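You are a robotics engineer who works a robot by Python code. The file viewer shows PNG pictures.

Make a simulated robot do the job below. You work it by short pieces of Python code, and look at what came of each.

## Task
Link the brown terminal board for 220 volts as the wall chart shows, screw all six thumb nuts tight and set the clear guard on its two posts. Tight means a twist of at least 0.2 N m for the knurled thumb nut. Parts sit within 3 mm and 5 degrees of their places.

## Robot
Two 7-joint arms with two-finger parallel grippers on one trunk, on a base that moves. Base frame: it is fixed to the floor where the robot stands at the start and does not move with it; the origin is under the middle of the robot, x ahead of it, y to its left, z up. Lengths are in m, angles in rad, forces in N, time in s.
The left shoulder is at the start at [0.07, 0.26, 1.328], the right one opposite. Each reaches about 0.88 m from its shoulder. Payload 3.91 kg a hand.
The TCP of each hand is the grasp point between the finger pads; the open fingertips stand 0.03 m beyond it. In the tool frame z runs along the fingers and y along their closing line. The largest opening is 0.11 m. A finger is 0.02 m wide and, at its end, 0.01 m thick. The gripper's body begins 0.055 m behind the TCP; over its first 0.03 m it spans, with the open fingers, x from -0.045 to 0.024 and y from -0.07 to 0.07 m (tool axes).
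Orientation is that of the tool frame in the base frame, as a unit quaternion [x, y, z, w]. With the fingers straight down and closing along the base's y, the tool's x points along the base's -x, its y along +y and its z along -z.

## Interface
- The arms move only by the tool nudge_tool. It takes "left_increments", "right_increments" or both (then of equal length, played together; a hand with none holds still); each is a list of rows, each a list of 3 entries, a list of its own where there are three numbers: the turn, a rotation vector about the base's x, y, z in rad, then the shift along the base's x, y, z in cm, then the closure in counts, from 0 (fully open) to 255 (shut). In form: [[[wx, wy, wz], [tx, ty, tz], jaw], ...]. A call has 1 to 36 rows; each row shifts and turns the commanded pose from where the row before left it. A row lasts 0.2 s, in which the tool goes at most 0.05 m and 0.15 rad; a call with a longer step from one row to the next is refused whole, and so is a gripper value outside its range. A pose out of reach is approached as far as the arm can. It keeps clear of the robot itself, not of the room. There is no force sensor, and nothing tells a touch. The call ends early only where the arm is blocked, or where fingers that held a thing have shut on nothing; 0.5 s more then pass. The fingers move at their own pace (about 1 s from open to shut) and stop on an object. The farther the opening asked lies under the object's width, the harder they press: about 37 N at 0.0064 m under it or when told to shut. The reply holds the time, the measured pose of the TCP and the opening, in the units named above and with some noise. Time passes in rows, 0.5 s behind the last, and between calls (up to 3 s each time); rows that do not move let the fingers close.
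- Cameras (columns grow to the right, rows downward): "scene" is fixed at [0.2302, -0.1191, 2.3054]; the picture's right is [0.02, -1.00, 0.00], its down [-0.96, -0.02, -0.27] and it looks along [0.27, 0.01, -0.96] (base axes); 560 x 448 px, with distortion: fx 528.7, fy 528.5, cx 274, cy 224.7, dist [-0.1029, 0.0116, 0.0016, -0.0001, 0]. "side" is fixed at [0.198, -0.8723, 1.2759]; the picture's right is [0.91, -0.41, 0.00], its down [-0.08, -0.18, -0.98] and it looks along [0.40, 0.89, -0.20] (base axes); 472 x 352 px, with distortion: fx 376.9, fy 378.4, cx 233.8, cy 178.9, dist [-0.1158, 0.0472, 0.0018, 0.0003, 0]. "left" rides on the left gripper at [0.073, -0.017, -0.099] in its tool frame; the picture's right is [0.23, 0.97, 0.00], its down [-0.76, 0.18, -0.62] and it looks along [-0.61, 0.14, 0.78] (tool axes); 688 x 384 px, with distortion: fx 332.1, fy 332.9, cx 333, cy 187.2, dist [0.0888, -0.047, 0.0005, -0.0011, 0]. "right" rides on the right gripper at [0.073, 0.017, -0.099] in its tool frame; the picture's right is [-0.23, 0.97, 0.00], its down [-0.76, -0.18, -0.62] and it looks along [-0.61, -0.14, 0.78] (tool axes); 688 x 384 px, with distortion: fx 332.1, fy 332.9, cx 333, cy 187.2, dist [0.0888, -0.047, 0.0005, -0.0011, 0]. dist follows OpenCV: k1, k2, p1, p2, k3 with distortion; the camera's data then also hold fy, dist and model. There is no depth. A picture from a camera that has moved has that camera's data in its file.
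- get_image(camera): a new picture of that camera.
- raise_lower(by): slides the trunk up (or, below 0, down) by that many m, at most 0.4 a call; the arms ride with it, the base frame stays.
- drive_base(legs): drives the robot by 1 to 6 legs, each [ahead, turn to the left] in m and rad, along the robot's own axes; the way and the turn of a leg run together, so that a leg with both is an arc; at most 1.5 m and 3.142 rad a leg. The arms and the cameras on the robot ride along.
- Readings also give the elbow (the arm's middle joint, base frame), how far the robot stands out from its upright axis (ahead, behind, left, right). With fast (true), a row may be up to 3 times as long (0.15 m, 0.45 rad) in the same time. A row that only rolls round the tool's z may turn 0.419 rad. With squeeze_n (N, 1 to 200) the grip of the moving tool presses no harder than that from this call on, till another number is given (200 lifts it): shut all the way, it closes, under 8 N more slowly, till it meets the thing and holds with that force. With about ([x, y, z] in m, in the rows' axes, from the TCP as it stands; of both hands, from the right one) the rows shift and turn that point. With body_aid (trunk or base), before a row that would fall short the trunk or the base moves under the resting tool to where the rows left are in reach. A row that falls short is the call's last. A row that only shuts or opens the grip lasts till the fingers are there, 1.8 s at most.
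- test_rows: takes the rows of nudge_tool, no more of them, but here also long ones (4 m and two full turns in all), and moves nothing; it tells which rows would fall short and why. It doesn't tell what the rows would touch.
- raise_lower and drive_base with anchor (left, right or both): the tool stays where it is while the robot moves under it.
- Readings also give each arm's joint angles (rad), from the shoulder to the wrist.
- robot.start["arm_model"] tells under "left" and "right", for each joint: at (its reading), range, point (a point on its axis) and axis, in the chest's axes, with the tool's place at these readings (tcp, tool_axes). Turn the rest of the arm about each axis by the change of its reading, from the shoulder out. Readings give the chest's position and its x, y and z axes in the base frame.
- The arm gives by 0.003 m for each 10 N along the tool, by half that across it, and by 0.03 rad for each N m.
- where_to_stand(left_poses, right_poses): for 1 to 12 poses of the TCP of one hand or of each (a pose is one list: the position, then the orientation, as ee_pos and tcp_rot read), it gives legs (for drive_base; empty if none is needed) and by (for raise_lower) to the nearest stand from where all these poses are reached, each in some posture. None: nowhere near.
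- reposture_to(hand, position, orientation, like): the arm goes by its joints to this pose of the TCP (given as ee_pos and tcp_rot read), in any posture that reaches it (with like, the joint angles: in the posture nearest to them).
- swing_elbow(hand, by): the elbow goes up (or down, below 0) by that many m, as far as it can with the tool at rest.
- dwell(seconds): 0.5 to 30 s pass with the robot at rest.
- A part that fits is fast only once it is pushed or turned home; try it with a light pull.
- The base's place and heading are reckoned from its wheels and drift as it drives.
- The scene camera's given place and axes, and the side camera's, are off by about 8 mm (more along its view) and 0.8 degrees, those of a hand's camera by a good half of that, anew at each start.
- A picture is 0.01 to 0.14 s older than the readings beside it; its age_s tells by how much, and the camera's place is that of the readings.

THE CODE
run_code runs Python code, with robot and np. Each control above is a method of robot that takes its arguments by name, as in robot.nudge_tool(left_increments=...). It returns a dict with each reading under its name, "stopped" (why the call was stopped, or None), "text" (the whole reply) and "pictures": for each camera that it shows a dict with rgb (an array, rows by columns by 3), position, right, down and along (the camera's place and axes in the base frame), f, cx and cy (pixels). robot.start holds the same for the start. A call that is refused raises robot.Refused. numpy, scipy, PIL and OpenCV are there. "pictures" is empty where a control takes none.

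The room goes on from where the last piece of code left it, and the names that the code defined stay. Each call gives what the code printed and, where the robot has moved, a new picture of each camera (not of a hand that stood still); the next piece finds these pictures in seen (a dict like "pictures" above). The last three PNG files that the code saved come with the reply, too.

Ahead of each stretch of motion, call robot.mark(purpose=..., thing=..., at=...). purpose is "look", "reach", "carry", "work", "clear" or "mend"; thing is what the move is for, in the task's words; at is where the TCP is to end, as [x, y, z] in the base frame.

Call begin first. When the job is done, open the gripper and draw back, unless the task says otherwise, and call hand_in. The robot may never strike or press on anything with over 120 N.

Request:
begin()

```text
The code runs in /workdir/runs/start0.
t: 0.0
left_ee_pos: [0.5666, 0.2263, 1.2276]
left_tcp_rot: [0.0, 1.0, -0.001, 0.001]
left_width: 0.11
left_joint angles: [2.091, 0.421, -1.934, 1.529, -1.459, 0.476, 2.618]
left_elbow: [0.3817, 0.3913, 1.4963]
right_ee_pos: [0.3758, -0.0898, 1.2664]
right_tcp_rot: [0.001, 1.0, 0.0, 0.0]
right_width: 0.11
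right_joint angles: [2.121, 0.278, -1.466, 2.169, -1.459, 0.578, -2.759]
right_elbow: [0.3858, -0.3332, 1.5275]
trunk travel left (down, up): [-0.838, 0.102]
robot x, y, heading: [0.0009, -0.0, 0.001]
stands out: [0.618, 0.284, 0.467, 0.401]
chest position: [-0.0, 0.0002, 1.3275]
chest axes: [[1.0, 0.0, -0.0002], [0.0, 1.0, 0.0], [0.0002, 0.0, 1.0]]
at 0 s; pictures: scene, right, left, side
```

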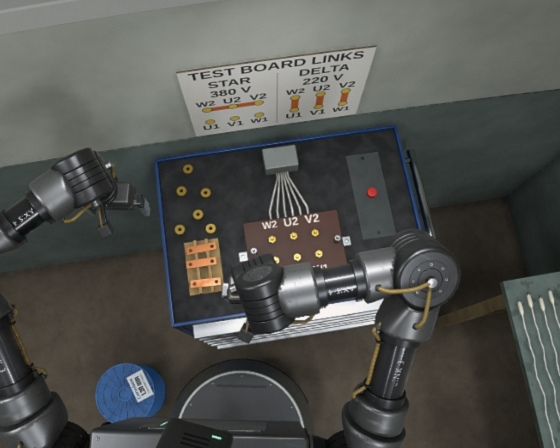

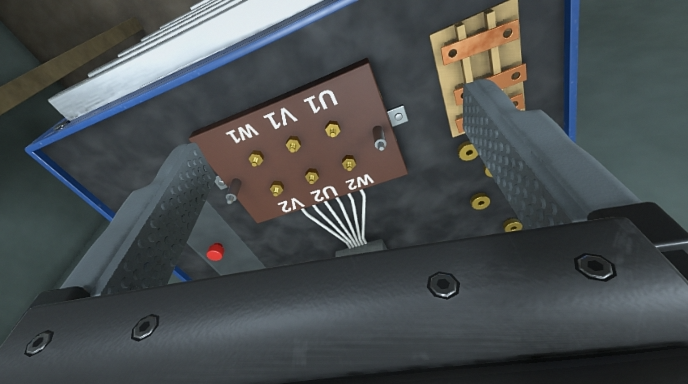

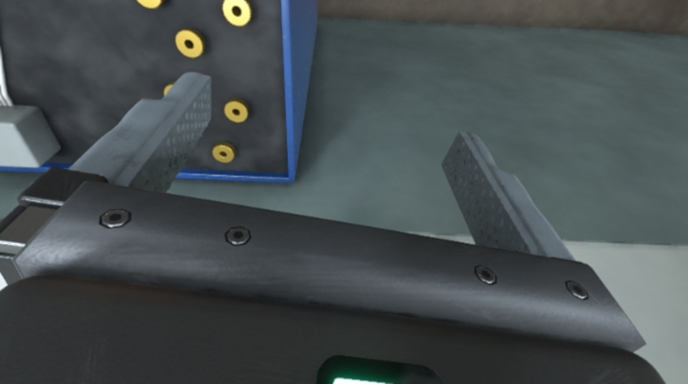

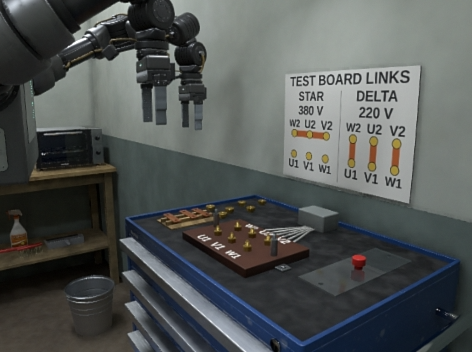

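```python
import numpy as np, cv2, json
from PIL import Image
S=robot.start
print(S.keys())
for k,v in S['pictures'].items():
    print(k,{a:(b if a!='rgb' else b.shape) for a,b in v.items()})
print(json.dumps(S['arm_model']))
def save(p,name,box=None,sc=3):
    im=p['rgb'] if isinstance(p,dict) else p
    if box: im=im[box[1]:box[3],box[0]:box[2]]
    im=cv2.resize(im,None,fx=sc,fy=sc,interpolation=cv2.INTER_CUBIC)
    Image.fromarray(im).save(name)
P=S['pictures']
save(P['scene'],'a.png',(140,110,440,350),4)
save(P['right'],'b.png',(170,0,570,290),3)
save(P['side'],'c.png',(130,180,460,340),4)
```

```text
dict_keys(['stopped', 'text', 't', 'left_ee_pos', 'left_tcp_rot', 'left_width', 'left_joint angles', 'left_elbow', 'right_ee_pos', 'right_tcp_rot', 'right_width', 'right_joint angles', 'right_elbow', 'trunk travel left (down, up)', 'robot x, y, heading', 'stands out', 'chest position', 'chest axes', 'pictures', 'arm_model'])
scene {'position': array([ 0.2302, -0.1191,  2.3054]), 'right': array([ 0.0195, -0.9998,  0.    ]), 'down': array([-0.9621, -0.0187, -0.2722]), 'along': array([ 0.2721,  0.0053, -0.9622]), 'f': 528.7, 'cx': 274.0, 'cy': 224.7, 'fy': 528.5, 'dist': array([-1.029e-01,  1.160e-02,  1.600e-03, -1.000e-04,  0.000e+00]), 'model': 'radial', 'age_s': 0.09, 'rgb': (448, 560, 3)}
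right {'position': array([ 0.3034, -0.0718,  1.3664]), 'right': array([2.269e-01, 9.739e-01, 4.000e-04]), 'down': array([ 0.7622, -0.1778,  0.6224]), 'along': array([ 0.6062, -0.1409, -0.7827]), 'f': 332.1, 'cx': 333.0, 'cy': 187.2, 'fy': 332.9, 'dist': array([ 0.0888, -0.047 ,  0.0005, -0.0011,  0.    ]), 'model': 'radial', 'age_s': 0.029, 'rgb': (384, 688, 3)}
left {'position': array([0.494 , 0.2103, 1.3278]), 'right': array([-0.2276,  0.9737, -0.0013]), 'down': array([0.7622, 0.179 , 0.622 ]), 'along': array([ 0.6059,  0.1406, -0.783 ]), 'f': 332.1, 'cx': 333.0, 'cy': 187.2, 'fy': 332.9, 'dist': array([ 0.0888, -0.047 ,  0.0005, -0.0011,  0.    ]), 'model': 'radial', 'age_s': 0.039, 'rgb': (384, 688, 3)}
side {'position': array([ 0.198 , -0.8723,  1.2759]), 'right': array([ 0.9114, -0.4115,  0.    ]), 'down': array([-0.0813, -0.1802, -0.9803]), 'along': array([ 0.4033,  0.8934, -0.1977]), 'f': 376.9, 'cx': 233.8, 'cy': 178.9, 'fy': 378.4, 'dist': array([-0.1158,  0.0472,  0.0018,  0.0003,  0.    ]), 'model': 'radial', 'age_s': 0.049, 'rgb': (352, 472, 3)}
{"left": {"at": [2.09125, 0.42132, -1.93348, 1.52838, -1.45997, 0.47613, 2.61747], "range": [[-1.15192, 2.96706], [-0.40143, 2.56563], [-2.56563, 2.56563], [0.03491, 2.51327], [-1.46608, 1.46608], [-2.00713, 2.00713], [-3.00197, 3.00197]], "point": [[0.0698, 0.1877, 0.0001], [0.0698, 0.2601, 0.0001], [0.1596, 0.3065, 0.0516], [0.3851, 0.3884, 0.1682], [0.5346, 0.2084, 0.1596], [0.5653, 0.2262, 0.0907], [0.5653, 0.2262, 0.0357]], "axis": [[0.0, -1.0, 0.0], [-0.4974, 0.0, 0.8675], [-0.7917, -0.409, -0.4539], [0.3392, 0.3237, -0.8833], [-0.7694, -0.4448, -0.4585], [-0.5005, 0.8658, -0.0001], [-0.0002, 0.0, 1.0]], "slides": [false, false, false, false, false, false, false], "tcp": [0.5654, 0.2262, -0.0993], "tool_axes":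 [[-1.0, 0.0, -0.0002], [0.0, 1.0, 0.0], [0.0002, 0.0, -1.0]]}, "right": {"at": [2.12075, 0.27803, -1.46608, 2.16997, -1.45997, 0.57718, -2.75884], "range": [[-1.15192, 2.96706], [-0.40143, 2.56563], [-2.56563, 2.56563], [0.03491, 2.51327], [-1.46608, 1.46608], [-2.00713, 2.00713], [-3.00197, 3.00197]], "point": [[0.0698, -0.1879, 0.0001], [0.0698, -0.2602, 0.0001], [0.1628, -0.2914, 0.0571], [0.3855, -0.3344, 0.1975], [0.3364, -0.1055, 0.1931], [0.3756, -0.0897, 0.1281], [0.3756, -0.0896, 0.0731]], "axis": [[0.0, -1.0, 0.0], [0.5228, 0.0, -0.8525], [0.8197, -0.2744, 0.5027], [-0.5444, -0.1006, 0.8328], [0.7773, 0.3127, 0.5459], [-0.3736, 0.9276, 0.0007], [-0.0001, 0.0007, -1.0]], "slides": [false, false, false, false, false, false, false], "tcp": [0.3756, -0.0895, -0.0619], "tool_axes": [[-1.0, -0.0002, 0.0001], [-0.0002, 1.0, 0.0007], [-0.0001, 0.0007, -1.0]]}}
at 0 s; pictures: a.png, b.png, c.png
```

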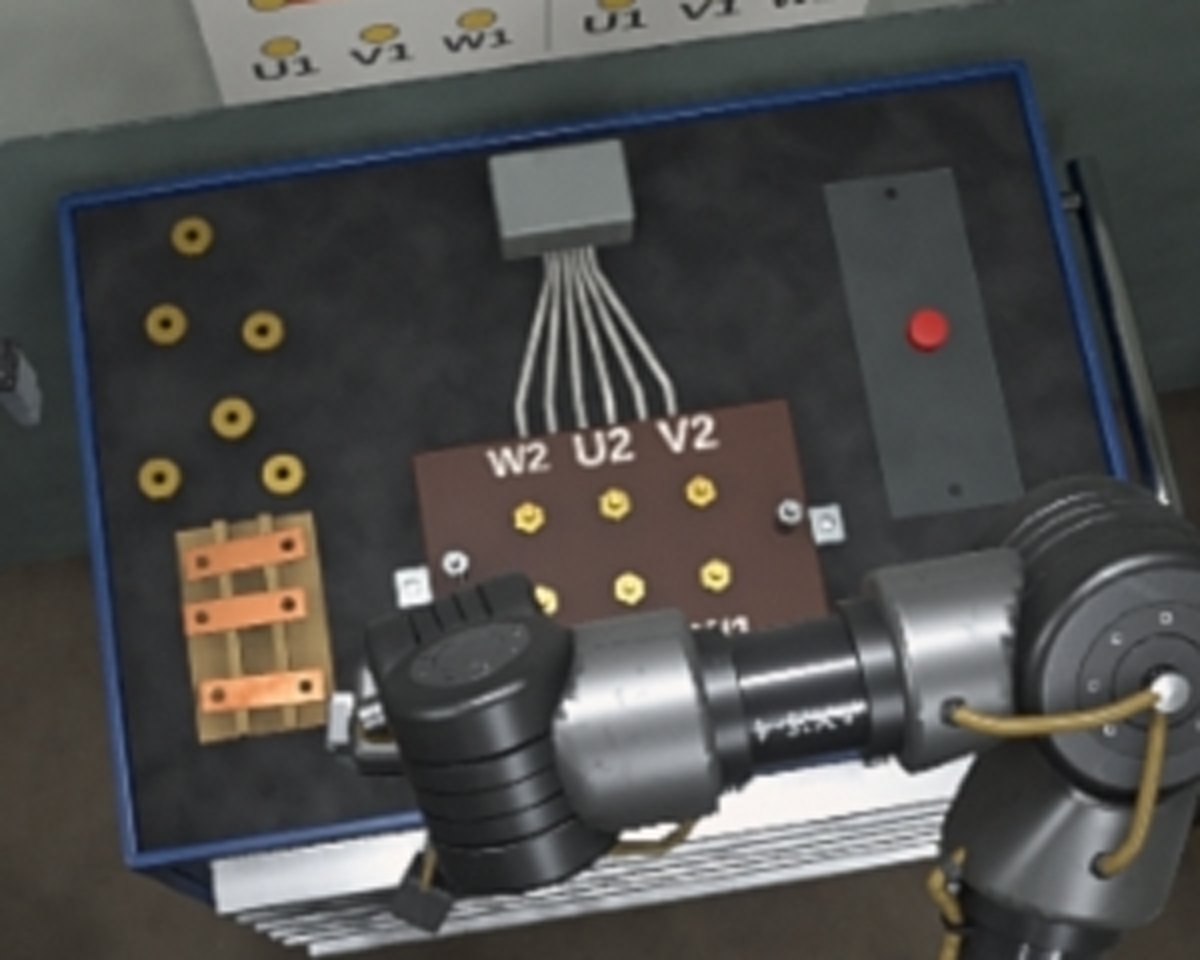

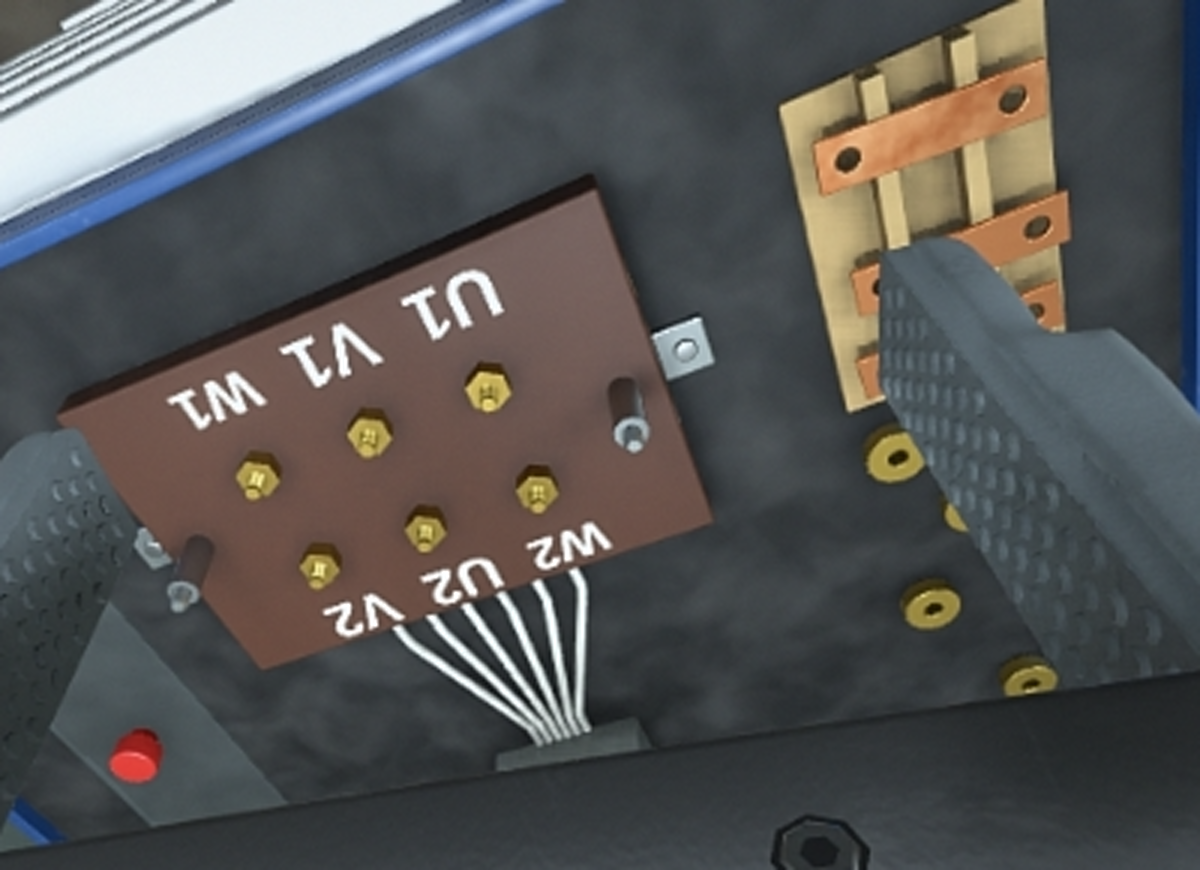

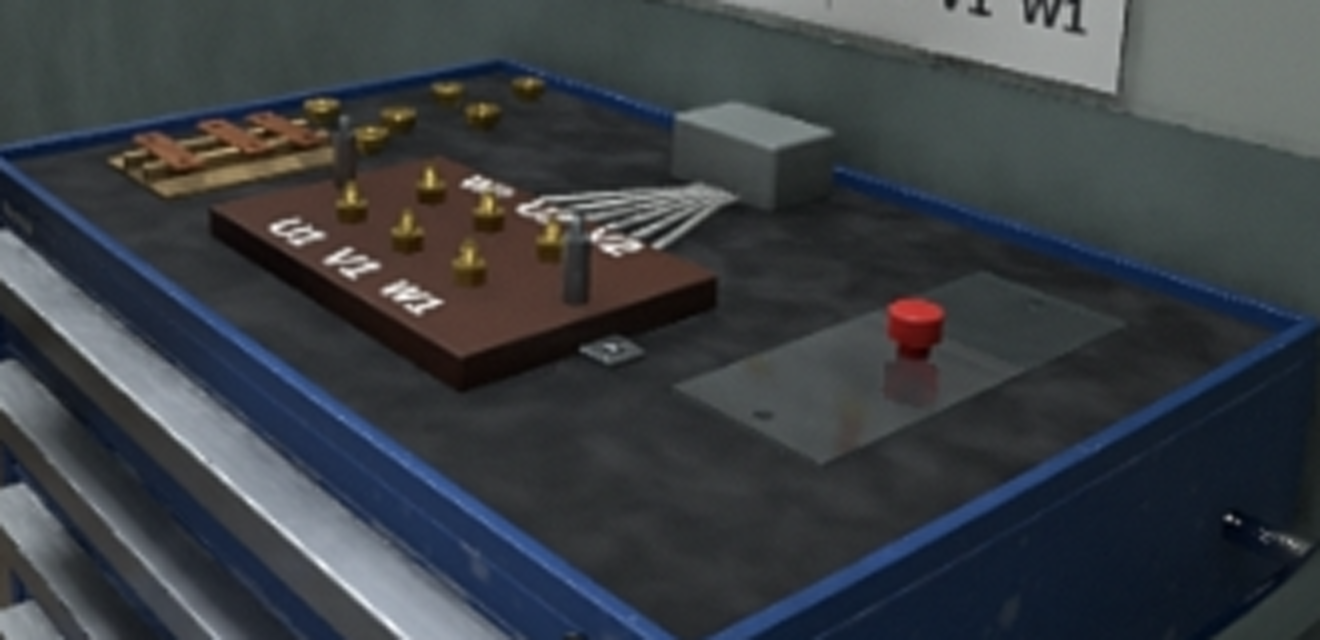

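```python
from scipy.spatial.transform import Rotation as Rot
from scipy.optimize import least_squares
def grab(cam,n=6):
    ps=[];rs=[]
    for i in range(n):
        r=robot.get_image(camera=cam); ps.append(r['pictures'][cam]); rs.append(r)
    p=dict(ps[-1])
    p['rgb']=np.clip(np.mean([q['rgb'].astype(float) for q in ps],0)+.5,0,255).astype(np.uint8)
    for k in ['position','right','down','along']:
        p[k]=np.mean([q[k] for q in ps],0)
    p['raw']=[{k:v for k,v in r.items() if k!='pictures'} for r in rs]
    p['poss']=np.array([q['position'] for q in ps])
    return p
I0={c:grab(c,8) for c in ['scene','side','left','right']}
print(I0['right']['raw'][-1]); print(I0['right']['poss'])
save(I0['scene'],'a.png',(160,150,280,310),7)
save(I0['scene'],'b.png',(230,140,410,280),7)
save(I0['left'],'c.png',(0,0,340,200),4)
```

```text
{'stopped': None, 'text': 'taken', 'taken': ''}
[[ 0.3034 -0.0718  1.3664]
 [ 0.3034 -0.0718  1.3664]
 [ 0.3034 -0.0718  1.3664]
 [ 0.3034 -0.0718  1.3664]
 [ 0.3034 -0.0718  1.3664]
 [ 0.3034 -0.0718  1.3664]
 [ 0.3034 -0.0718  1.3664]
 [ 0.3034 -0.0718  1.3664]]
at 0 s; pictures: a.png, b.png, c.png
```

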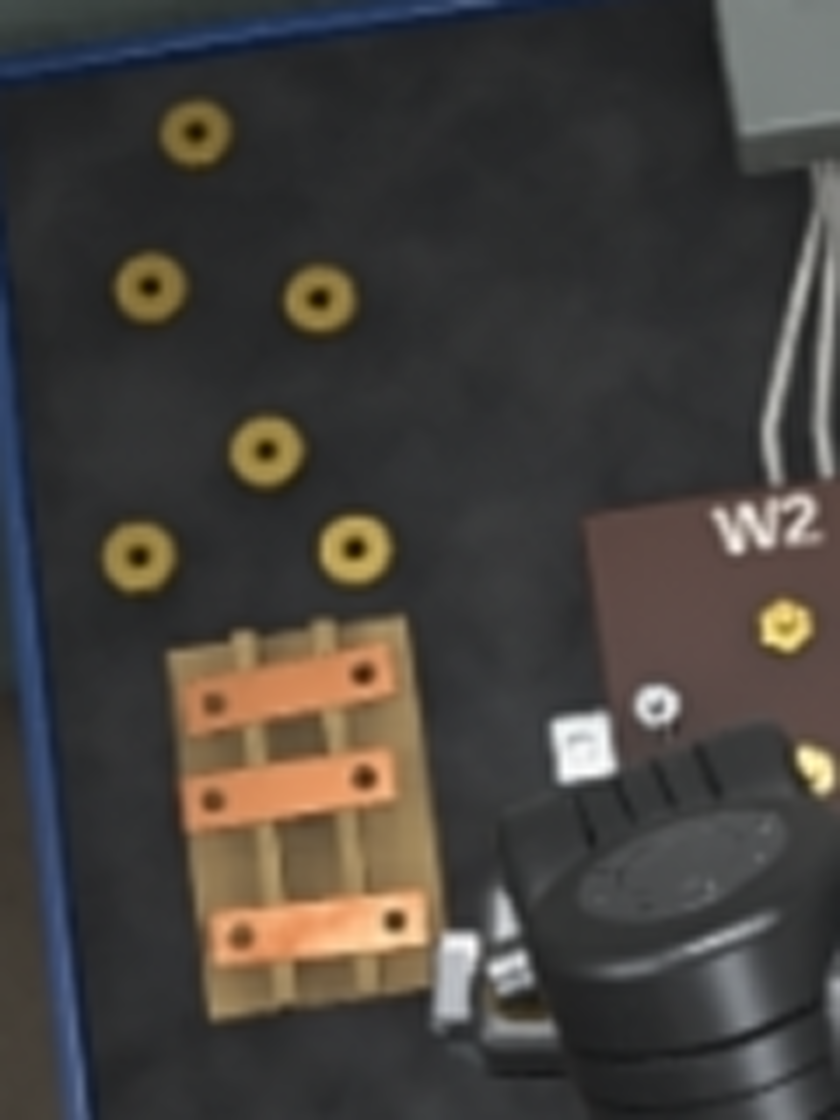

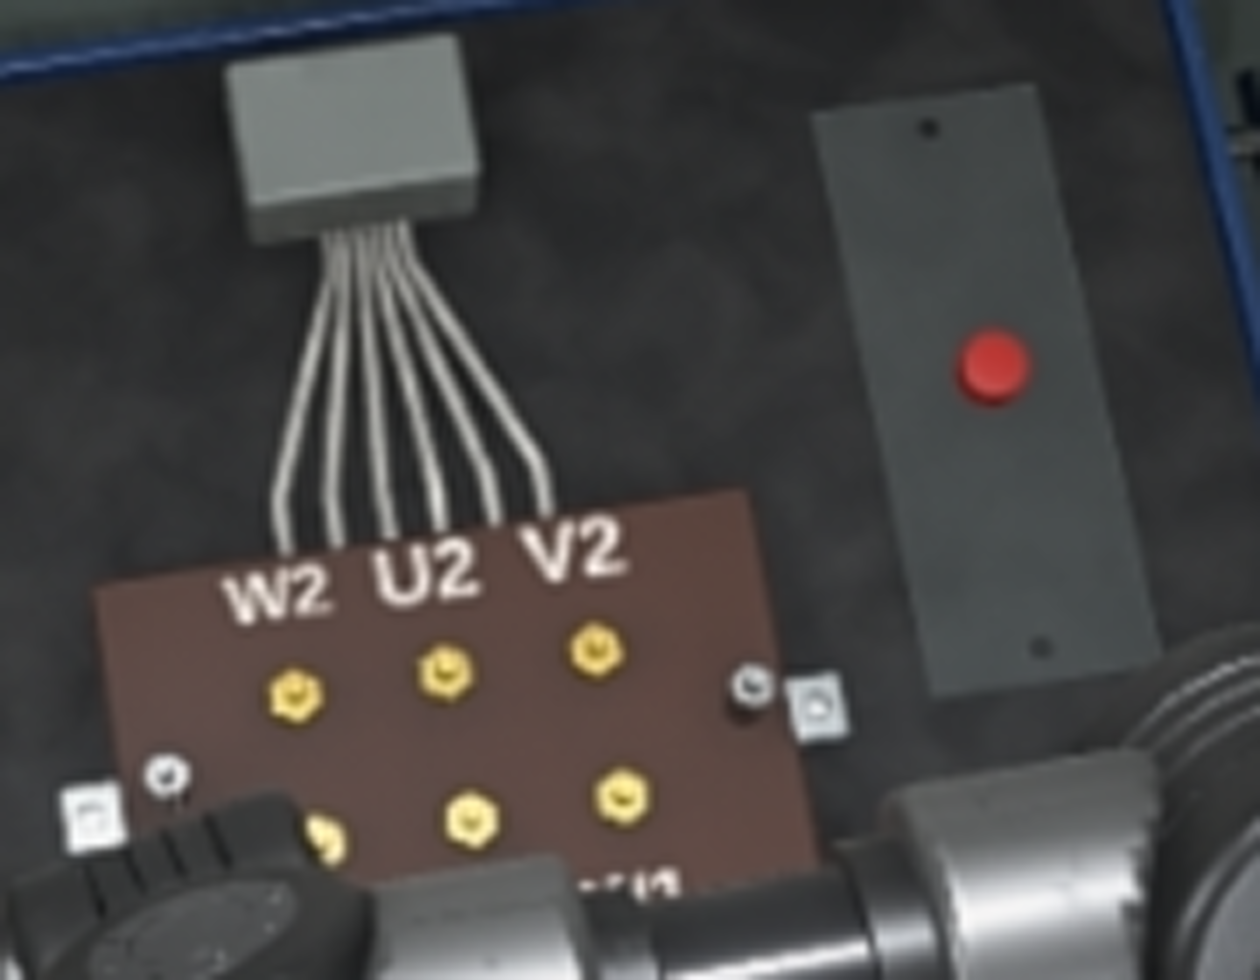

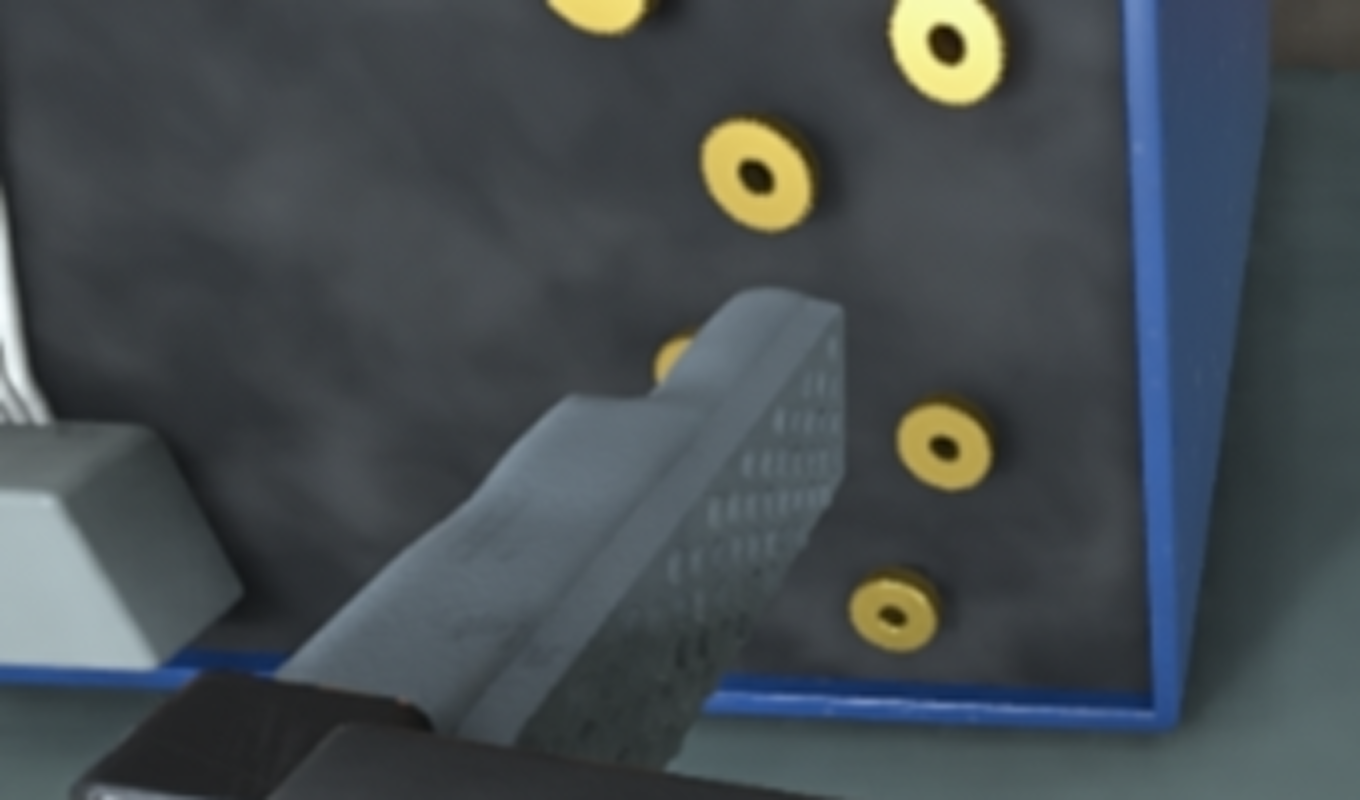

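```python
save(I0['side'],'a.png',(150,190,300,285),9)
save(I0['side'],'b.png',(270,195,460,305),7)
save(I0['right'],'c.png',(185,50,415,270),5)
```

```text
at 0 s; pictures: a.png, b.png, c.png
```

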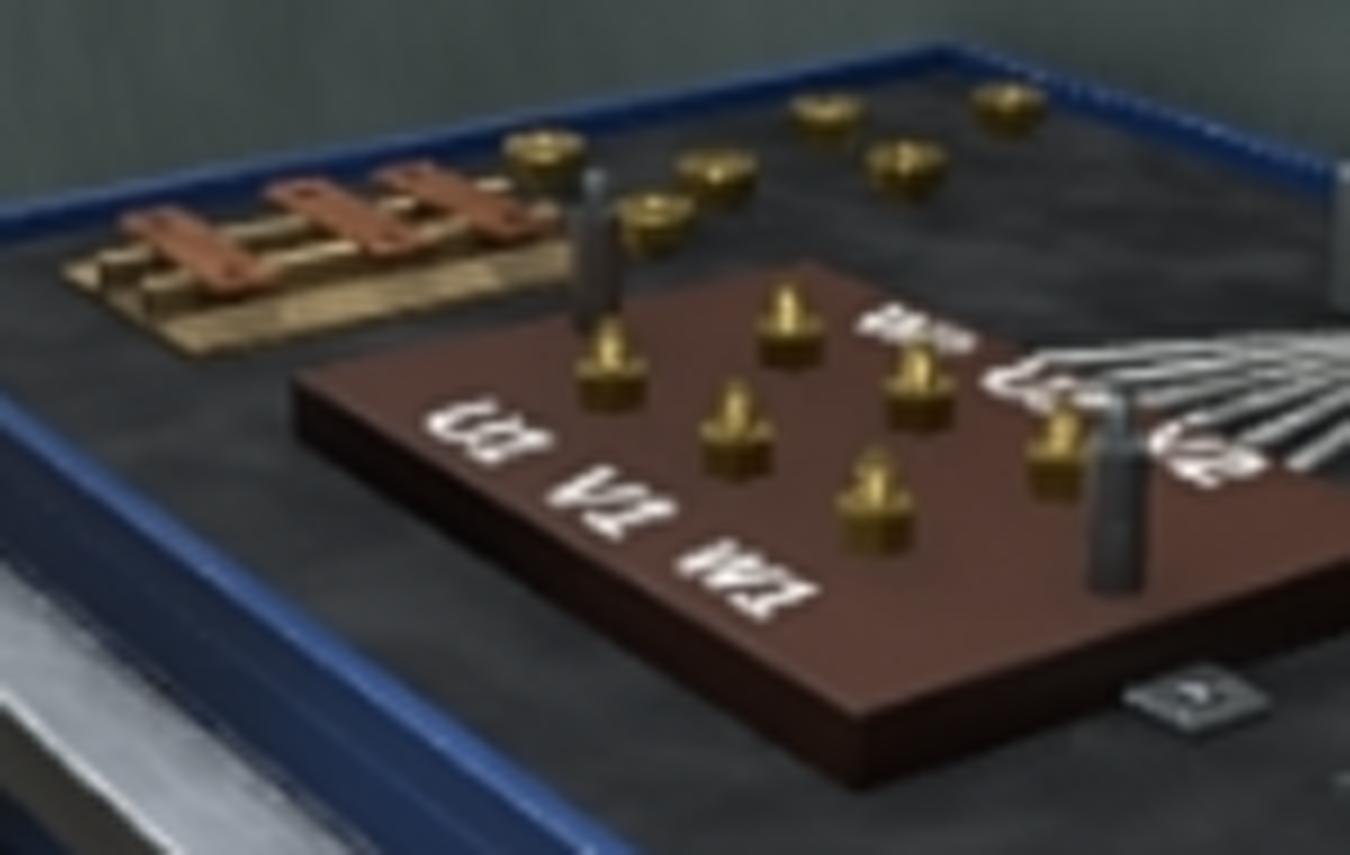

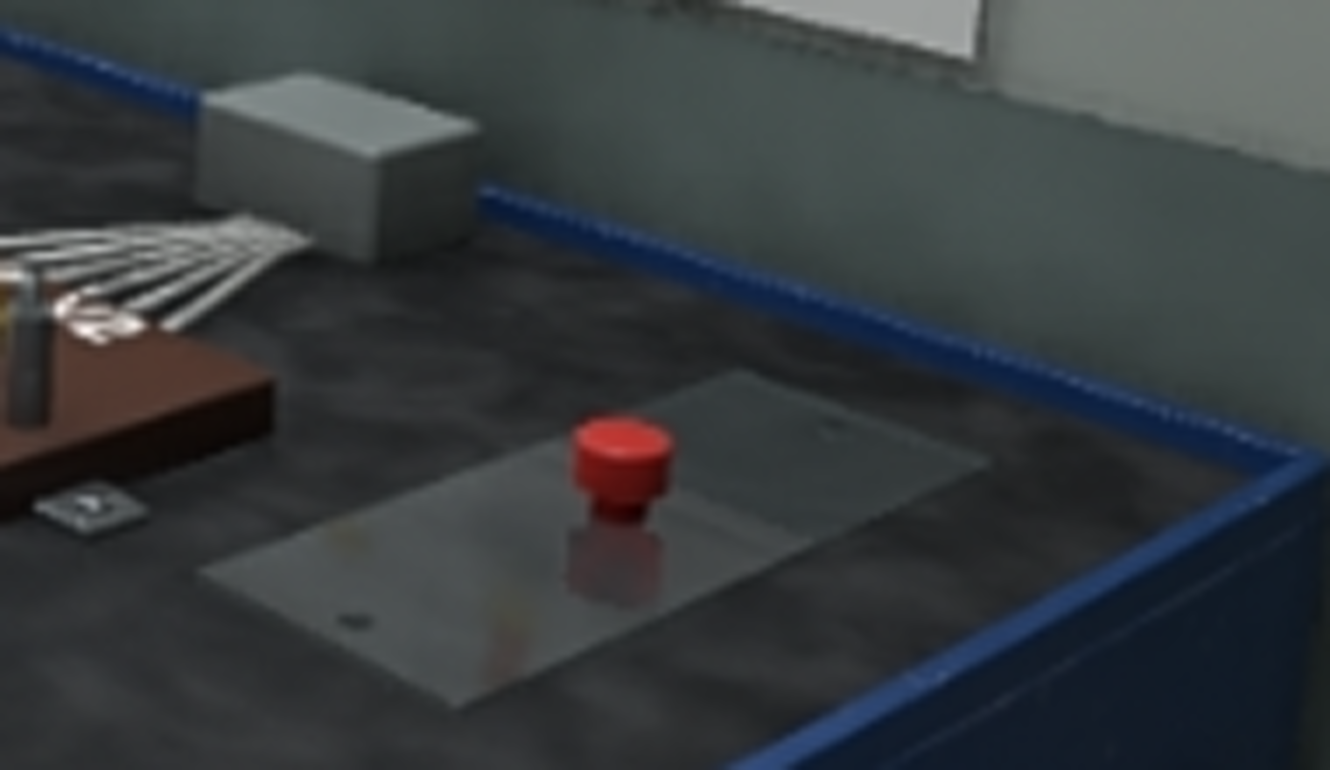

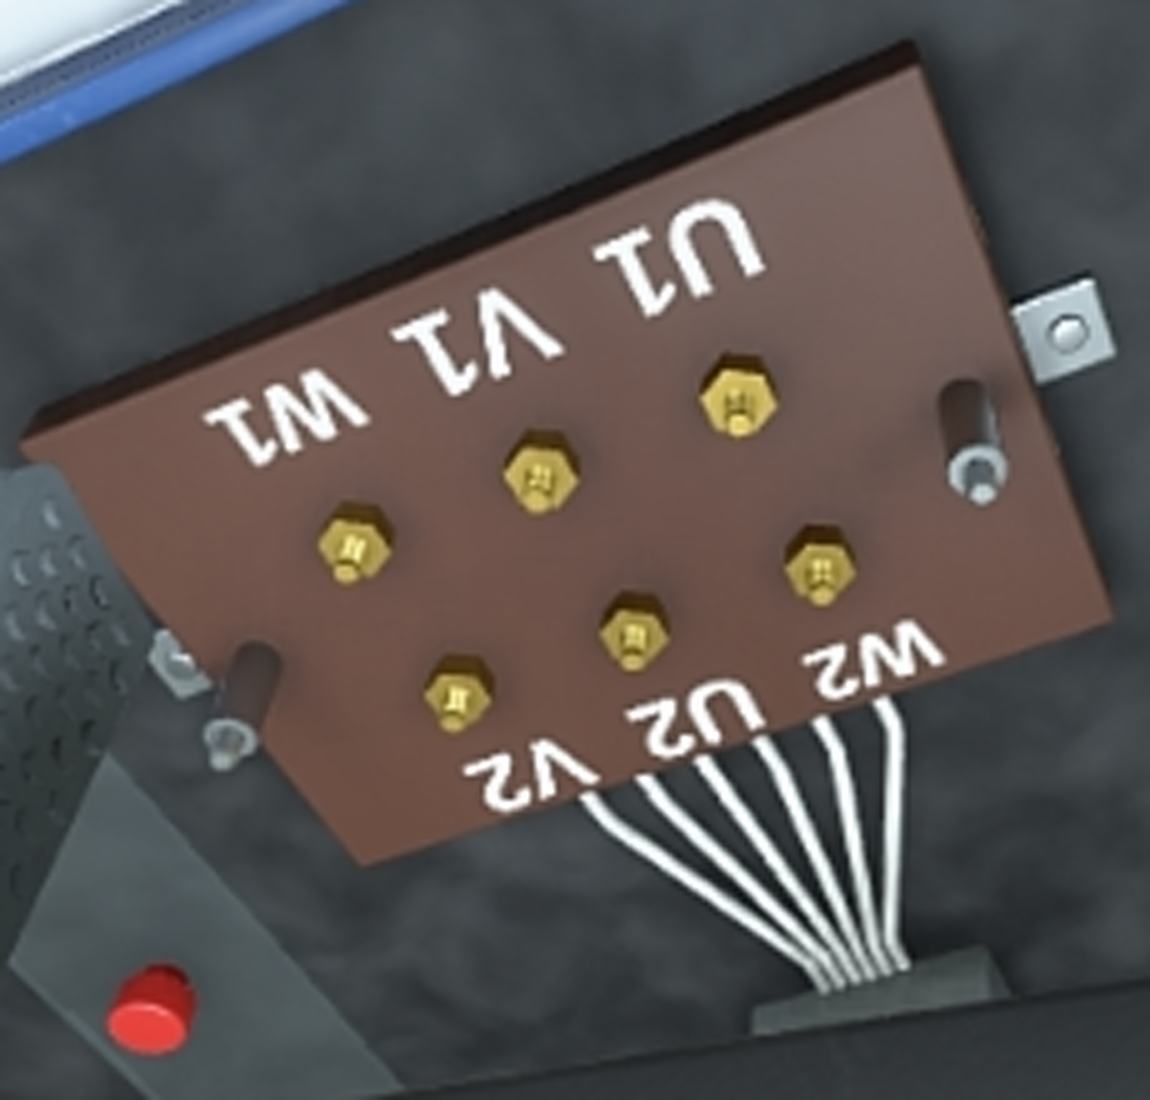

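```python
def cp(box,sc,X,Y): return np.array([box[0]+(X+.5)/sc-.5,box[1]+(Y+.5)/sc-.5])
def camR(p):
    M=np.array([p['right'],p['down'],p['along']]).T
    u,s,vt=np.linalg.svd(M); return u@vt
def campose(p,e=None):
    R=camR(p); c=np.array(p['position'],float)
    if e is not None:
        c=c+R@e[:3]; R=R@Rot.from_rotvec(e[3:6]).as_matrix()
    return c,R
def projc(p,Xc):
    x=Xc[...,0]/Xc[...,2]; y=Xc[...,1]/Xc[...,2]
    k1,k2,p1,p2,k3=p['dist']; r2=x*x+y*y; d=1+k1*r2+k2*r2*r2+k3*r2**3
    xd=x*d+2*p1*x*y+p2*(r2+2*x*x); yd=y*d+p1*(r2+2*y*y)+2*p2*x*y
    return np.stack([p['f']*xd+p['cx'],p['fy']*yd+p['cy']],-1)
def proj(p,X,e=None):
    c,R=campose(p,e); return projc(p,(np.asarray(X,float)-c)@R)
def rayc(p,uv):
    K=np.array([[p['f'],0,p['cx']],[0,p['fy'],p['cy']],[0,0,1]])
    uv=np.asarray(uv,float)
    n=cv2.undistortPointsIter(uv.reshape(-1,1,2),K,np.array(p['dist']),None,None,(3,100,1e-10)).reshape(-1,2) if hasattr(cv2,'undistortPointsIter') else cv2.undistortPoints(uv.reshape(-1,1,2),K,np.array(p['dist'])).reshape(-1,2)
    d=np.c_[n,np.ones(len(n))]; return d.reshape(uv.shape[:-1]+(3,))
def onz(p,uv,z,e=None):
    c,R=campose(p,e); d=rayc(p,uv)@R.T
    return c+d*((z-c[2])/d[...,2:3])
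obs=[] # (view, name, uv, sigma)
views={'scene0':('scene',I0['scene']),'side0':('side',I0['side']),'left0':('left',I0['left']),'right0':('right',I0['right'])}
def add(v,box,sc,d,s=0.4):
    for k,(X,Y) in d.items(): obs.append((v,k,cp(box,sc,X,Y),s))
add('scene0',(160,150),7,dict(N1=(196,132),N2=(150,287),N3=(320,298),N4=(267,451),N5=(139,556),N6=(355,549),Al=(241,936),Ar=(395,920),Bl=(212,800),Br=(364,777),Cl=(213,703),Cr=(363,673),RNR=(449,985),RNL=(210,1020),RFR=(405,613)),.3)
obs=[o for o in obs if o[1]!='RNR']
add('scene0',(230,140),7,dict(BFL=(94,587),BFR=(745,488),hW2=(296,695),hU2=(446,672),hV2=(596,649),hV1=(471,819),hW1=(622,796),sPL=(167,775),sPR=(752,685),K=(994,365),G1=(811,114),G2=(1035,83),G3=(932,698),GHf=(929,128),GHn=(1042,647),X1=(226,66),X2=(456,34),X3=(480,173),X4=(248,206),tL=(93,818),tR=(817,706)),.3)
add('side0',(150,190),9,dict(N1=(1008,96),N2=(827,105),N3=(906,153),N4=(716,163),N5=(544,144),N6=(656,208),BNL=(292,376),BNR=(862,717),BFL=(808,258),hU1=(611,367),hV1=(737,429),hW1=(876,501),hW2=(790,325),hU2=(920,384),sPR=(1120,440),pPR=(1120,396),pPL=(595,173),tR=(1198,697),Ar=(235,272),Br=(385,238),Bl=(310,190),pW1=(877,452),pV1=(737,382),pU1=(610,320),pW2=(790,281)),.5)
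add('side0',(270,195),7,dict(BFR=(275,378),K=(623,434),G1=(741,369),G2=(993,462),G3=(198,572),G4=(457,708),GHn=(355,621),GHf=(832,429),X1=(303,72),X2=(481,125),X3=(377,157),X4=(198,100)),.5)
add('right0',(185,50),5,dict(BNL=(920,66),BNR=(19,442),BFL=(1113,618),BFR=(364,866),hU1=(738,401),hV1=(540,478),hW1=(354,547),hW2=(820,570),hU2=(633,635),hV2=(457,697),pU1=(739,423),pV1=(537,502),pW1=(346,571),pW2=(822,594),pU2=(632,659),pV2=(451,720),sPL=(977,473),pPL=(982,492),sPR=(230,741),pPR=(221,759),K=(148,1026),tL=(1066,333),G3=(113,758),G4=(9,962),X4=(986,1000)),.4)
obs=[o for o in obs if not(o[0]=='right0' and o[1]=='X4')]
add('right0',(170,0),3,dict(Ar=(848,159),Al=(1013,98),Bl=(1038,227),N6=(898,457),N3=(933,608),N1=(1031,682),RFR=(847,411)),.4)
add('left0',(0,0),4,dict(N5=(946,45),N4=(756,176),N2=(944,447),N1=(892,615),X4=(57,492),X1=(158,667)),.4)
def tri(name,E=None):
    A=np.zeros((3,3));b=np.zeros(3);n=0
    for v,k,uv,s in obs:
        if k==name:
            cam,p=views[v]; c,R=campose(p,None if E is None else E[cam]); d=R@rayc(p,uv); d/=np.linalg.norm(d)
            M=np.eye(3)-np.outer(d,d);A+=M;b+=M@c;n+=1; last=(p,uv)
    return np.linalg.solve(A,b) if n>1 else onz(last[0],last[1],0.97)
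names=sorted({o[1] for o in obs})
cams=['scene','side','left','right']
groups=[['N%d'%i for i in range(1,7)],['Al','Ar','Bl','Br','Cl','Cr'],['BFL','BFR','BNL','BNR'],['h'+s for s in 'U1 V1 W1 W2 U2 V2'.split()],['p'+s for s in 'U1 V1 W1 W2 U2 V2'.split()],['sPL','sPR'],['pPL','pPR'],['G1','G2','G3','G4','GHf','GHn'],['X1','X2','X3','X4'],['tL','tR'],['RFR','RNL']]
def unpack(x):
    E={c:x[6*i:6*i+6] for i,c in enumerate(cams)}; X={n:x[24+3*i:27+3*i] for i,n in enumerate(names)}; return E,X
def res(x):
    E,X=unpack(x); r=[]
    cps={v:campose(p,E[c]) for v,(c,p) in views.items()}
    for v,k,uv,s in obs:
        c,R=cps[v]; r+=list((projc(views[v][1],(X[k]-c)@R)-uv)/s)
    for c in cams:
        f=1 if c in('scene','side') else .55
        r+=list(E[c][:3]/(np.array([.005,.005,.008])*f))+list(E[c][3:]/(.008*f))
    for g in groups:
        z=np.array([X[k][2] for k in g]); r+=list((z-z.mean())/.0002)
    return np.array(r)
x0=np.r_[np.zeros(24),np.concatenate([tri(n) for n in names])]
sol=least_squares(res,x0,loss='soft_l1',x_scale=.001)
E,X=unpack(sol.x)
np.set_printoptions(precision=4,suppress=True,linewidth=150)
for c in cams: print(c,E[c])
for n in names: print(n,X[n])
r=res(sol.x)
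for i,o in enumerate(obs):
    if np.linalg.norm(r[2*i:2*i+2])>2: print(o[:2],r[2*i:2*i+2])
for a,b in [('Al','Ar'),('Bl','Br'),('hU1','hW2'),('hU1','hV1'),('hV1','hW1'),('hW1','hV2'),('sPL','sPR'),('GHf','GHn')]:
    d=X[b]-X[a]; print(a,b,np.linalg.norm(d),np.degrees(np.arctan2(d[1],d[0])))
```

```text
scene [ 0.0032 -0.0007  0.0049 -0.0047 -0.0013 -0.0039]
side [-0.0009 -0.0016 -0.0059 -0.0093  0.0092  0.0017]
left [ 0.0002  0.0024 -0.0057 -0.0016 -0.0014 -0.0032]
right [ 0.0007 -0.0027  0.0071  0.0001  0.0001 -0.0004]
Al [0.4421 0.0861 0.9745]
Ar [0.4492 0.0303 0.9745]
BFL [ 0.6022 -0.0321  0.9751]
BFR [ 0.6465 -0.2752  0.975 ]
BNL [ 0.4379 -0.061   0.975 ]
BNR [ 0.4813 -0.3058  0.975 ]
Bl [0.4921 0.0997 0.9745]
Br [0.5013 0.0443 0.9745]
Cl [0.528  0.1015 0.9745]
Cr [0.5407 0.0468 0.9745]
G1 [ 0.8061 -0.3048  0.9596]
G2 [ 0.8213 -0.3931  0.9596]
G3 [ 0.5747 -0.3428  0.9596]
G4 [ 0.6271 -0.3925  0.9596]
GHf [ 0.8006 -0.3507  0.9596]
GHn [ 0.5913 -0.3882  0.9597]
K [ 0.695  -0.3692  0.9828]
N1 [0.7543 0.1242 0.9694]
N2 [0.691  0.1375 0.9695]
N3 [0.6877 0.072  0.9695]
N4 [0.6267 0.0882 0.9695]
N5 [0.5847 0.1338 0.9695]
N6 [0.5897 0.0531 0.9695]
RFR [0.5682 0.0344 0.9571]
RNL [0.4135 0.098  0.9571]
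X1 [ 0.8027 -0.0762  0.9989]
X2 [ 0.8181 -0.1633  0.9989]
X3 [ 0.7615 -0.1735  0.9989]
X4 [ 0.7459 -0.0859  0.9988]
hU1 [ 0.5045 -0.1188  0.9863]
hU2 [ 0.5694 -0.1639  0.9863]
hV1 [ 0.5148 -0.1738  0.9864]
hV2 [ 0.5793 -0.2189  0.9864]
hW1 [ 0.5243 -0.2286  0.9864]
hW2 [ 0.5596 -0.1088  0.9863]
pPL [ 0.5232 -0.0636  1.0203]
pPR [ 0.5604 -0.2738  1.0203]
pU1 [ 0.5042 -0.1185  0.9982]
pU2 [ 0.5686 -0.1636  0.9982]
pV1 [ 0.5147 -0.1737  0.9982]
pV2 [ 0.5779 -0.2188  0.9982]
pW1 [ 0.524  -0.2287  0.9982]
pW2 [ 0.5592 -0.1087  0.9982]
sPL [ 0.5232 -0.0638  1.0115]
sPR [ 0.5612 -0.2737  1.0114]
tL [ 0.5177 -0.0345  0.9618]
tR [ 0.5658 -0.3029  0.9618]
('scene0', 'G3') [-4.8034 -5.0499]
('side0', 'G3') [ 0.9019 -1.9466]
('side0', 'G4') [  5.9029 -30.1353]
('right0', 'G3') [-18.4986 -27.5256]
('right0', 'G4') [ -0.0071 -55.2748]
Al Ar 0.05622563855343597 -82.6955972311364
Bl Br 0.056163308607371266 -80.58790244513398
hU1 hW2 0.055923911230620175 10.320230975805583
hU1 hV1 0.05592410958635372 -79.48313825272062
hV1 hW1 0.055611560677329516 -80.07307987630382
hW1 hV2 0.05580278710056916 9.981287604222256
sPL sPR 0.21333983136528617 -79.73774445971965
GHf GHn 0.21256230677999705 -169.85457285905437
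at 0 s; pictures: none, as the robot has not moved
```

```python
obs=[o for o in obs if not(o[0]=='right0' and o[1] in('G3','G4'))]
sol=least_squares(res,sol.x,loss='soft_l1',x_scale=.001); E,X=unpack(sol.x)
for c in cams: print(c,E[c])
print({k:X[k] for k in ['G3','G4','K','Al','hU1','N1']})
def Rdown(h): # heading of tool x (rad)
    c,s=np.cos(h),np.sin(h); return np.array([[c,s,0],[s,-c,0],[0,0,-1.]])
def pose(p,h): return list(map(float,p))+list(map(float,Rot.from_matrix(Rdown(h)).as_quat()))
D=np.radians
pl=[pose([.445,.058,.997],D(98)),pose([.534,.074,.997],D(100)),pose([.754,.124,.99],D(180)),pose([.754,.124,1.06],D(180)),pose([.504,-.119,1.02],D(180)),pose([.524,-.229,1.02],D(180)),pose([.579,-.219,1.02],D(180)),pose([.504,-.119,1.07],D(180))]
print(robot.where_to_stand(right_poses=pl+[pose([.695,-.369,1.0],D(100))])['text'])
print(robot.where_to_stand(left_poses=pl)['text'])
sc=I0['scene']
for z in (0.2,0.3,0.4): print('base front',z,onz(sc,[243,359],z,E['scene']),onz(sc,[172,420],z,E['scene']),onz(sc,[315,425],z,E['scene']))
print('rim',onz(sc,[173,325],.965,E['scene']),'handle',onz(sc,[194,337],.92,E['scene']),'low',onz(sc,[217,348],.3,E['scene']),onz(sc,[217,348],.2,E['scene']))
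save(I0['scene'],'a.png',(60,280,460,448),3)
```

```text
scene [ 0.0028 -0.0016  0.0044 -0.0053 -0.0009 -0.0038]
side [-0.0016 -0.0012 -0.0055 -0.008   0.0097  0.0019]
left [-0.      0.0026 -0.0064 -0.0016 -0.0015 -0.0032]
right [ 0.0007 -0.0032  0.0067 -0.002   0.     -0.0014]
{'G3': array([ 0.5704, -0.3466,  0.9607]), 'G4': array([ 0.5858, -0.4338,  0.9607]), 'K': array([ 0.6947, -0.369 ,  0.9839]), 'Al': array([0.4418, 0.0857, 0.9753]), 'hU1': array([ 0.5044, -0.1189,  0.9872]), 'N1': array([0.7538, 0.124 , 0.9705])}
legs: [[0.0, 1.047]]
by: 0.1
legs: [[0.0, -1.047]]
by: 0.1
base front 0.2 [ 0.2724 -0.001   0.2   ] [0.0366 0.261  0.2   ] [ 0.0332 -0.2819  0.2   ]
base front 0.3 [ 0.2706 -0.0067  0.3   ] [0.0459 0.2428 0.3   ] [ 0.0427 -0.2743  0.3   ]
base front 0.4 [ 0.2687 -0.0125  0.4   ] [0.0553 0.2246 0.4   ] [ 0.0522 -0.2667  0.4   ]
rim [0.3364 0.1339 0.965 ] handle [0.3108 0.086  0.92  ] low [0.3079 0.0913 0.3   ] [0.3117 0.1019 0.2   ]
at 0 s; pictures: scene, side, a.png
```

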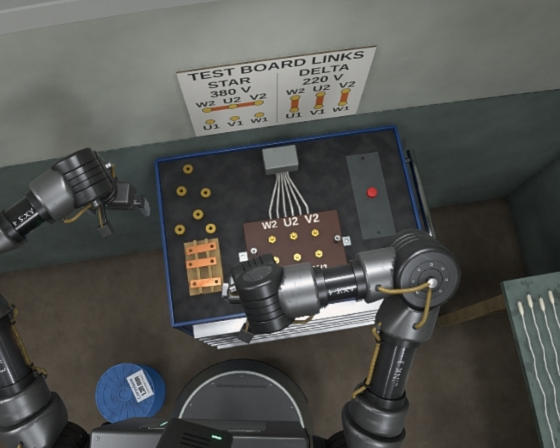

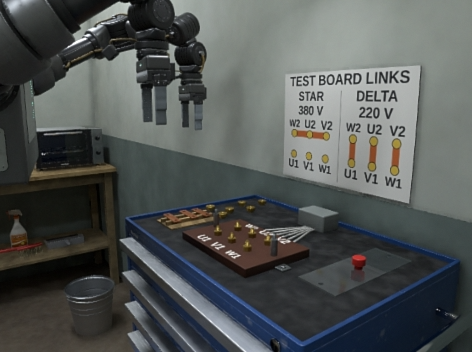

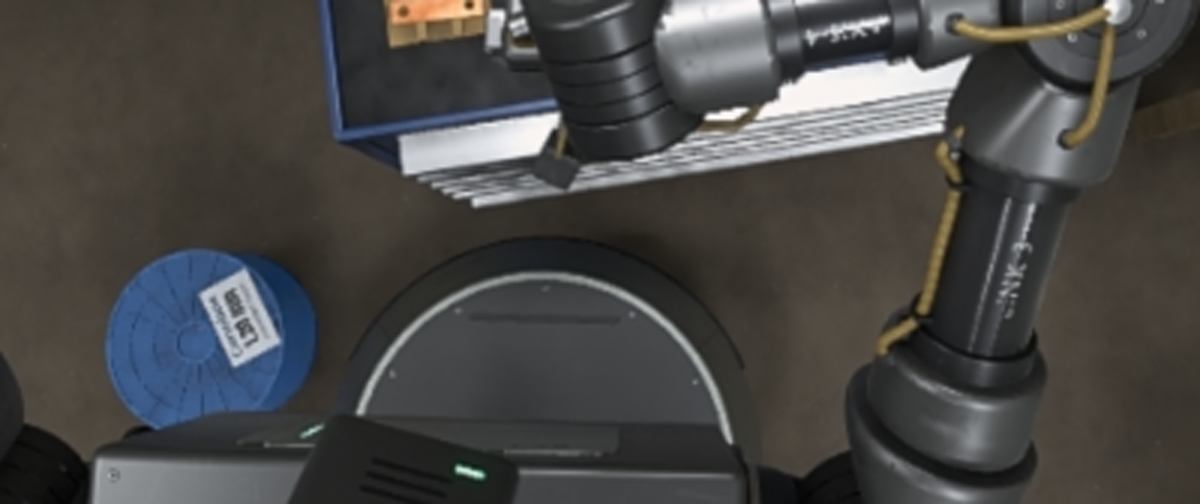

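```python
AM=S['arm_model']
def fk(h,q,full=False):
    m=AM[h]; R=np.eye(3); t=np.zeros(3); pts=[]
    for i in range(7):
        a=np.array(m['axis'][i]);a=a/np.linalg.norm(a);p=np.array(m['point'][i])
        pts.append(R@p+t)
        Ri=cv2.Rodrigues(a*(q[i]-m['at'][i]))[0]
        t=t+R@(p-Ri@p); R=R@Ri
    out=(R@np.array(m['tcp'])+t, R@np.array(m['tool_axes']).T)
    return out+(pts,) if full else out
from scipy.optimize import minimize
def margin(h,p):
    rg=np.array(AM[h]['range'])[:6]; best=(-9,None)
    def con(x):
        pp,R=fk(h,np.r_[x[:6],0]); return np.r_[(pp-p)*3,R[:2,2]]
    for q0 in [AM[h]['at'][:6],[1.5,.5,-1,1.2,-1.0,.6]]:
        s=minimize(lambda x:-x[6],np.r_[q0,0],jac=lambda x:np.r_[np.zeros(6),-1],constraints=[{'type':'eq','fun':con},{'type':'ineq','fun':lambda x:np.r_[x[:6]-rg[:,0]-x[6],rg[:,1]-x[:6]-x[6]]}],method='SLSQP',options={'maxiter':40})
        if np.abs(con(s.x)).max()<1e-3 and s.x[6]>best[0] and fk(h,np.r_[s.x[:6],0])[1][2,2]<0: best=(s.x[6],s.x[:6])
    return best
T=dict(A=[.445,.058,.997],N1=[.754,.124,.99],N2=[.691,.1375,.99],U1=[.504,-.119,1.05],W1=[.524,-.229,1.05],V2=[.579,-.219,1.05],K=[.695,-.369,1.0],C=[.542,-.169,1.07])
for turn in (0.5,.6,.7,.85,1.0):
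    for dz in (0,.1):
        Rz=Rot.from_euler('z',turn).as_matrix()
        print(turn,dz,{k:round(float(margin('right',Rz.T@(np.array(v)-[0,0,1.3275+dz]))[0]),2) for k,v in T.items()})
```

```text
0.5 0 {'A': 0.39, 'N1': -0.19, 'N2': 0.35, 'U1': 0.2, 'W1': 0.19, 'V2': 0.23, 'K': 0.29, 'C': 0.25}
0.5 0.1 {'A': 0.43, 'N1': -9.0, 'N2': 0.28, 'U1': 0.35, 'W1': 0.37, 'V2': 0.39, 'K': 0.5, 'C': 0.36}
0.6 0 {'A': 0.29, 'N1': 0.28, 'N2': 0.38, 'U1': 0.11, 'W1': -0.57, 'V2': 0.13, 'K': 0.23, 'C': 0.17}
0.6 0.1 {'A': 0.42, 'N1': 0.47, 'N2': 0.43, 'U1': 0.27, 'W1': 0.34, 'V2': 0.36, 'K': 0.52, 'C': 0.33}
0.7 0 {'A': 0.2, 'N1': 0.35, 'N2': 0.39, 'U1': 0.04, 'W1': -1.77, 'V2': 0.34, 'K': 0.7, 'C': -0.62}
0.7 0.1 {'A': 0.4, 'N1': 0.4, 'N2': 0.46, 'U1': 0.21, 'W1': 0.3, 'V2': 0.33, 'K': 0.55, 'C': 0.29}
0.85 0 {'A': 0.07, 'N1': 0.37, 'N2': 0.38, 'U1': -1.61, 'W1': -1.74, 'V2': 0.29, 'K': 0.69, 'C': 0.11}
0.85 0.1 {'A': 0.29, 'N1': 0.47, 'N2': 0.48, 'U1': 0.13, 'W1': -1.88, 'V2': -2.03, 'K': 0.84, 'C': 0.23}
1.0 0 {'A': -0.89, 'N1': 0.35, 'N2': 0.35, 'U1': -1.51, 'W1': -1.31, 'V2': -1.89, 'K': 0.58, 'C': -1.71}
1.0 0.1 {'A': 0.19, 'N1': 0.49, 'N2': 0.49, 'U1': -1.73, 'W1': -0.87, 'V2': -2.02, 'K': -2.77, 'C': -1.83}
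at 0 s; pictures: none, as the robot has not moved
```

```python
def test_path(wps,turn=0,dz=0,p0=None,h0=None):
    Rz=Rot.from_euler('z',turn).as_matrix()
    p=np.array(S['right_ee_pos']) if p0 is None else np.array(p0); h=np.pi if h0 is None else h0; rows=[]
    for w,hh in wps:
        w=Rz.T@np.array(w)-[0,0,dz]; hh=hh-turn
        rows.append([[0,0,float(hh-h)],list(map(float,(w-p)*100)),150]); p=w;h=hh
    return robot.test_rows(right_increments=rows)
for turn,dz in [(.55,.07),(.6,.07),(.65,.07),(.65,.1),(.7,.08),(.65,0)]:
    w=[(T['A'],D(98)),([.53,-.114,1.02],D(190)),(T['U1'],D(190)),(T['W1'],D(100)),(T['V2'],D(100)),(T['N1'],D(100)),(T['W1'],D(100)),(T['K'],D(100)),(T['C'],D(100))]
    r=test_path(w,turn,dz); print(turn,dz,r['text'])
print(r.keys())
```

```text
0.55 0.07 right hand would fall short: row 2, 3, 6 (row 2: joint 3, 7 at its end (1 is at the shoulder); short by 0.019 m and 0.157 rad; another posture of the arm reaches the last pose; with body_aid the robot looks for a place from which the rows are in reach)
0.6 0.07 right hand would fall short: row 2, 3 (row 2: joint 3, 7 at its end (1 is at the shoulder); short by 0.019 m and 0.157 rad; another posture of the arm reaches the last pose; with body_aid the robot looks for a place from which the rows are in reach)
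0.65 0.07 right hand would fall short: row 2, 3 (row 2: joint 3, 7 at its end (1 is at the shoulder); short by 0.02 m and 0.157 rad; another posture of the arm reaches the last pose; with body_aid the robot looks for a place from which the rows are in reach)
0.65 0.1 right hand would fall short: row 2, 3, 4 (row 2: joint 3, 7 at its end (1 is at the shoulder); short by 0.023 m and 0.192 rad; another posture of the arm reaches the last pose; with body_aid the robot looks for a place from which the rows are in reach)
0.7 0.08 right hand would fall short: row 2, 3, 4 (row 2: joint 7 at its end (1 is at the shoulder); short by 0.023 m and 0.175 rad; another posture of the arm reaches the last pose; with body_aid the robot looks for a place from which the rows are in reach)
0.65 0 right hand would fall short: row 2, 4, 5, 7, 8, 9 (row 2: joint 7 at its end (1 is at the shoulder); short by 0.012 m and 0.105 rad; another posture of the arm reaches the last pose; with body_aid the robot looks for a place from which the rows are in reach)
dict_keys(['stopped', 'text', 'right hand would fall short', 'pictures'])
at 0 s; pictures: scene, side
```

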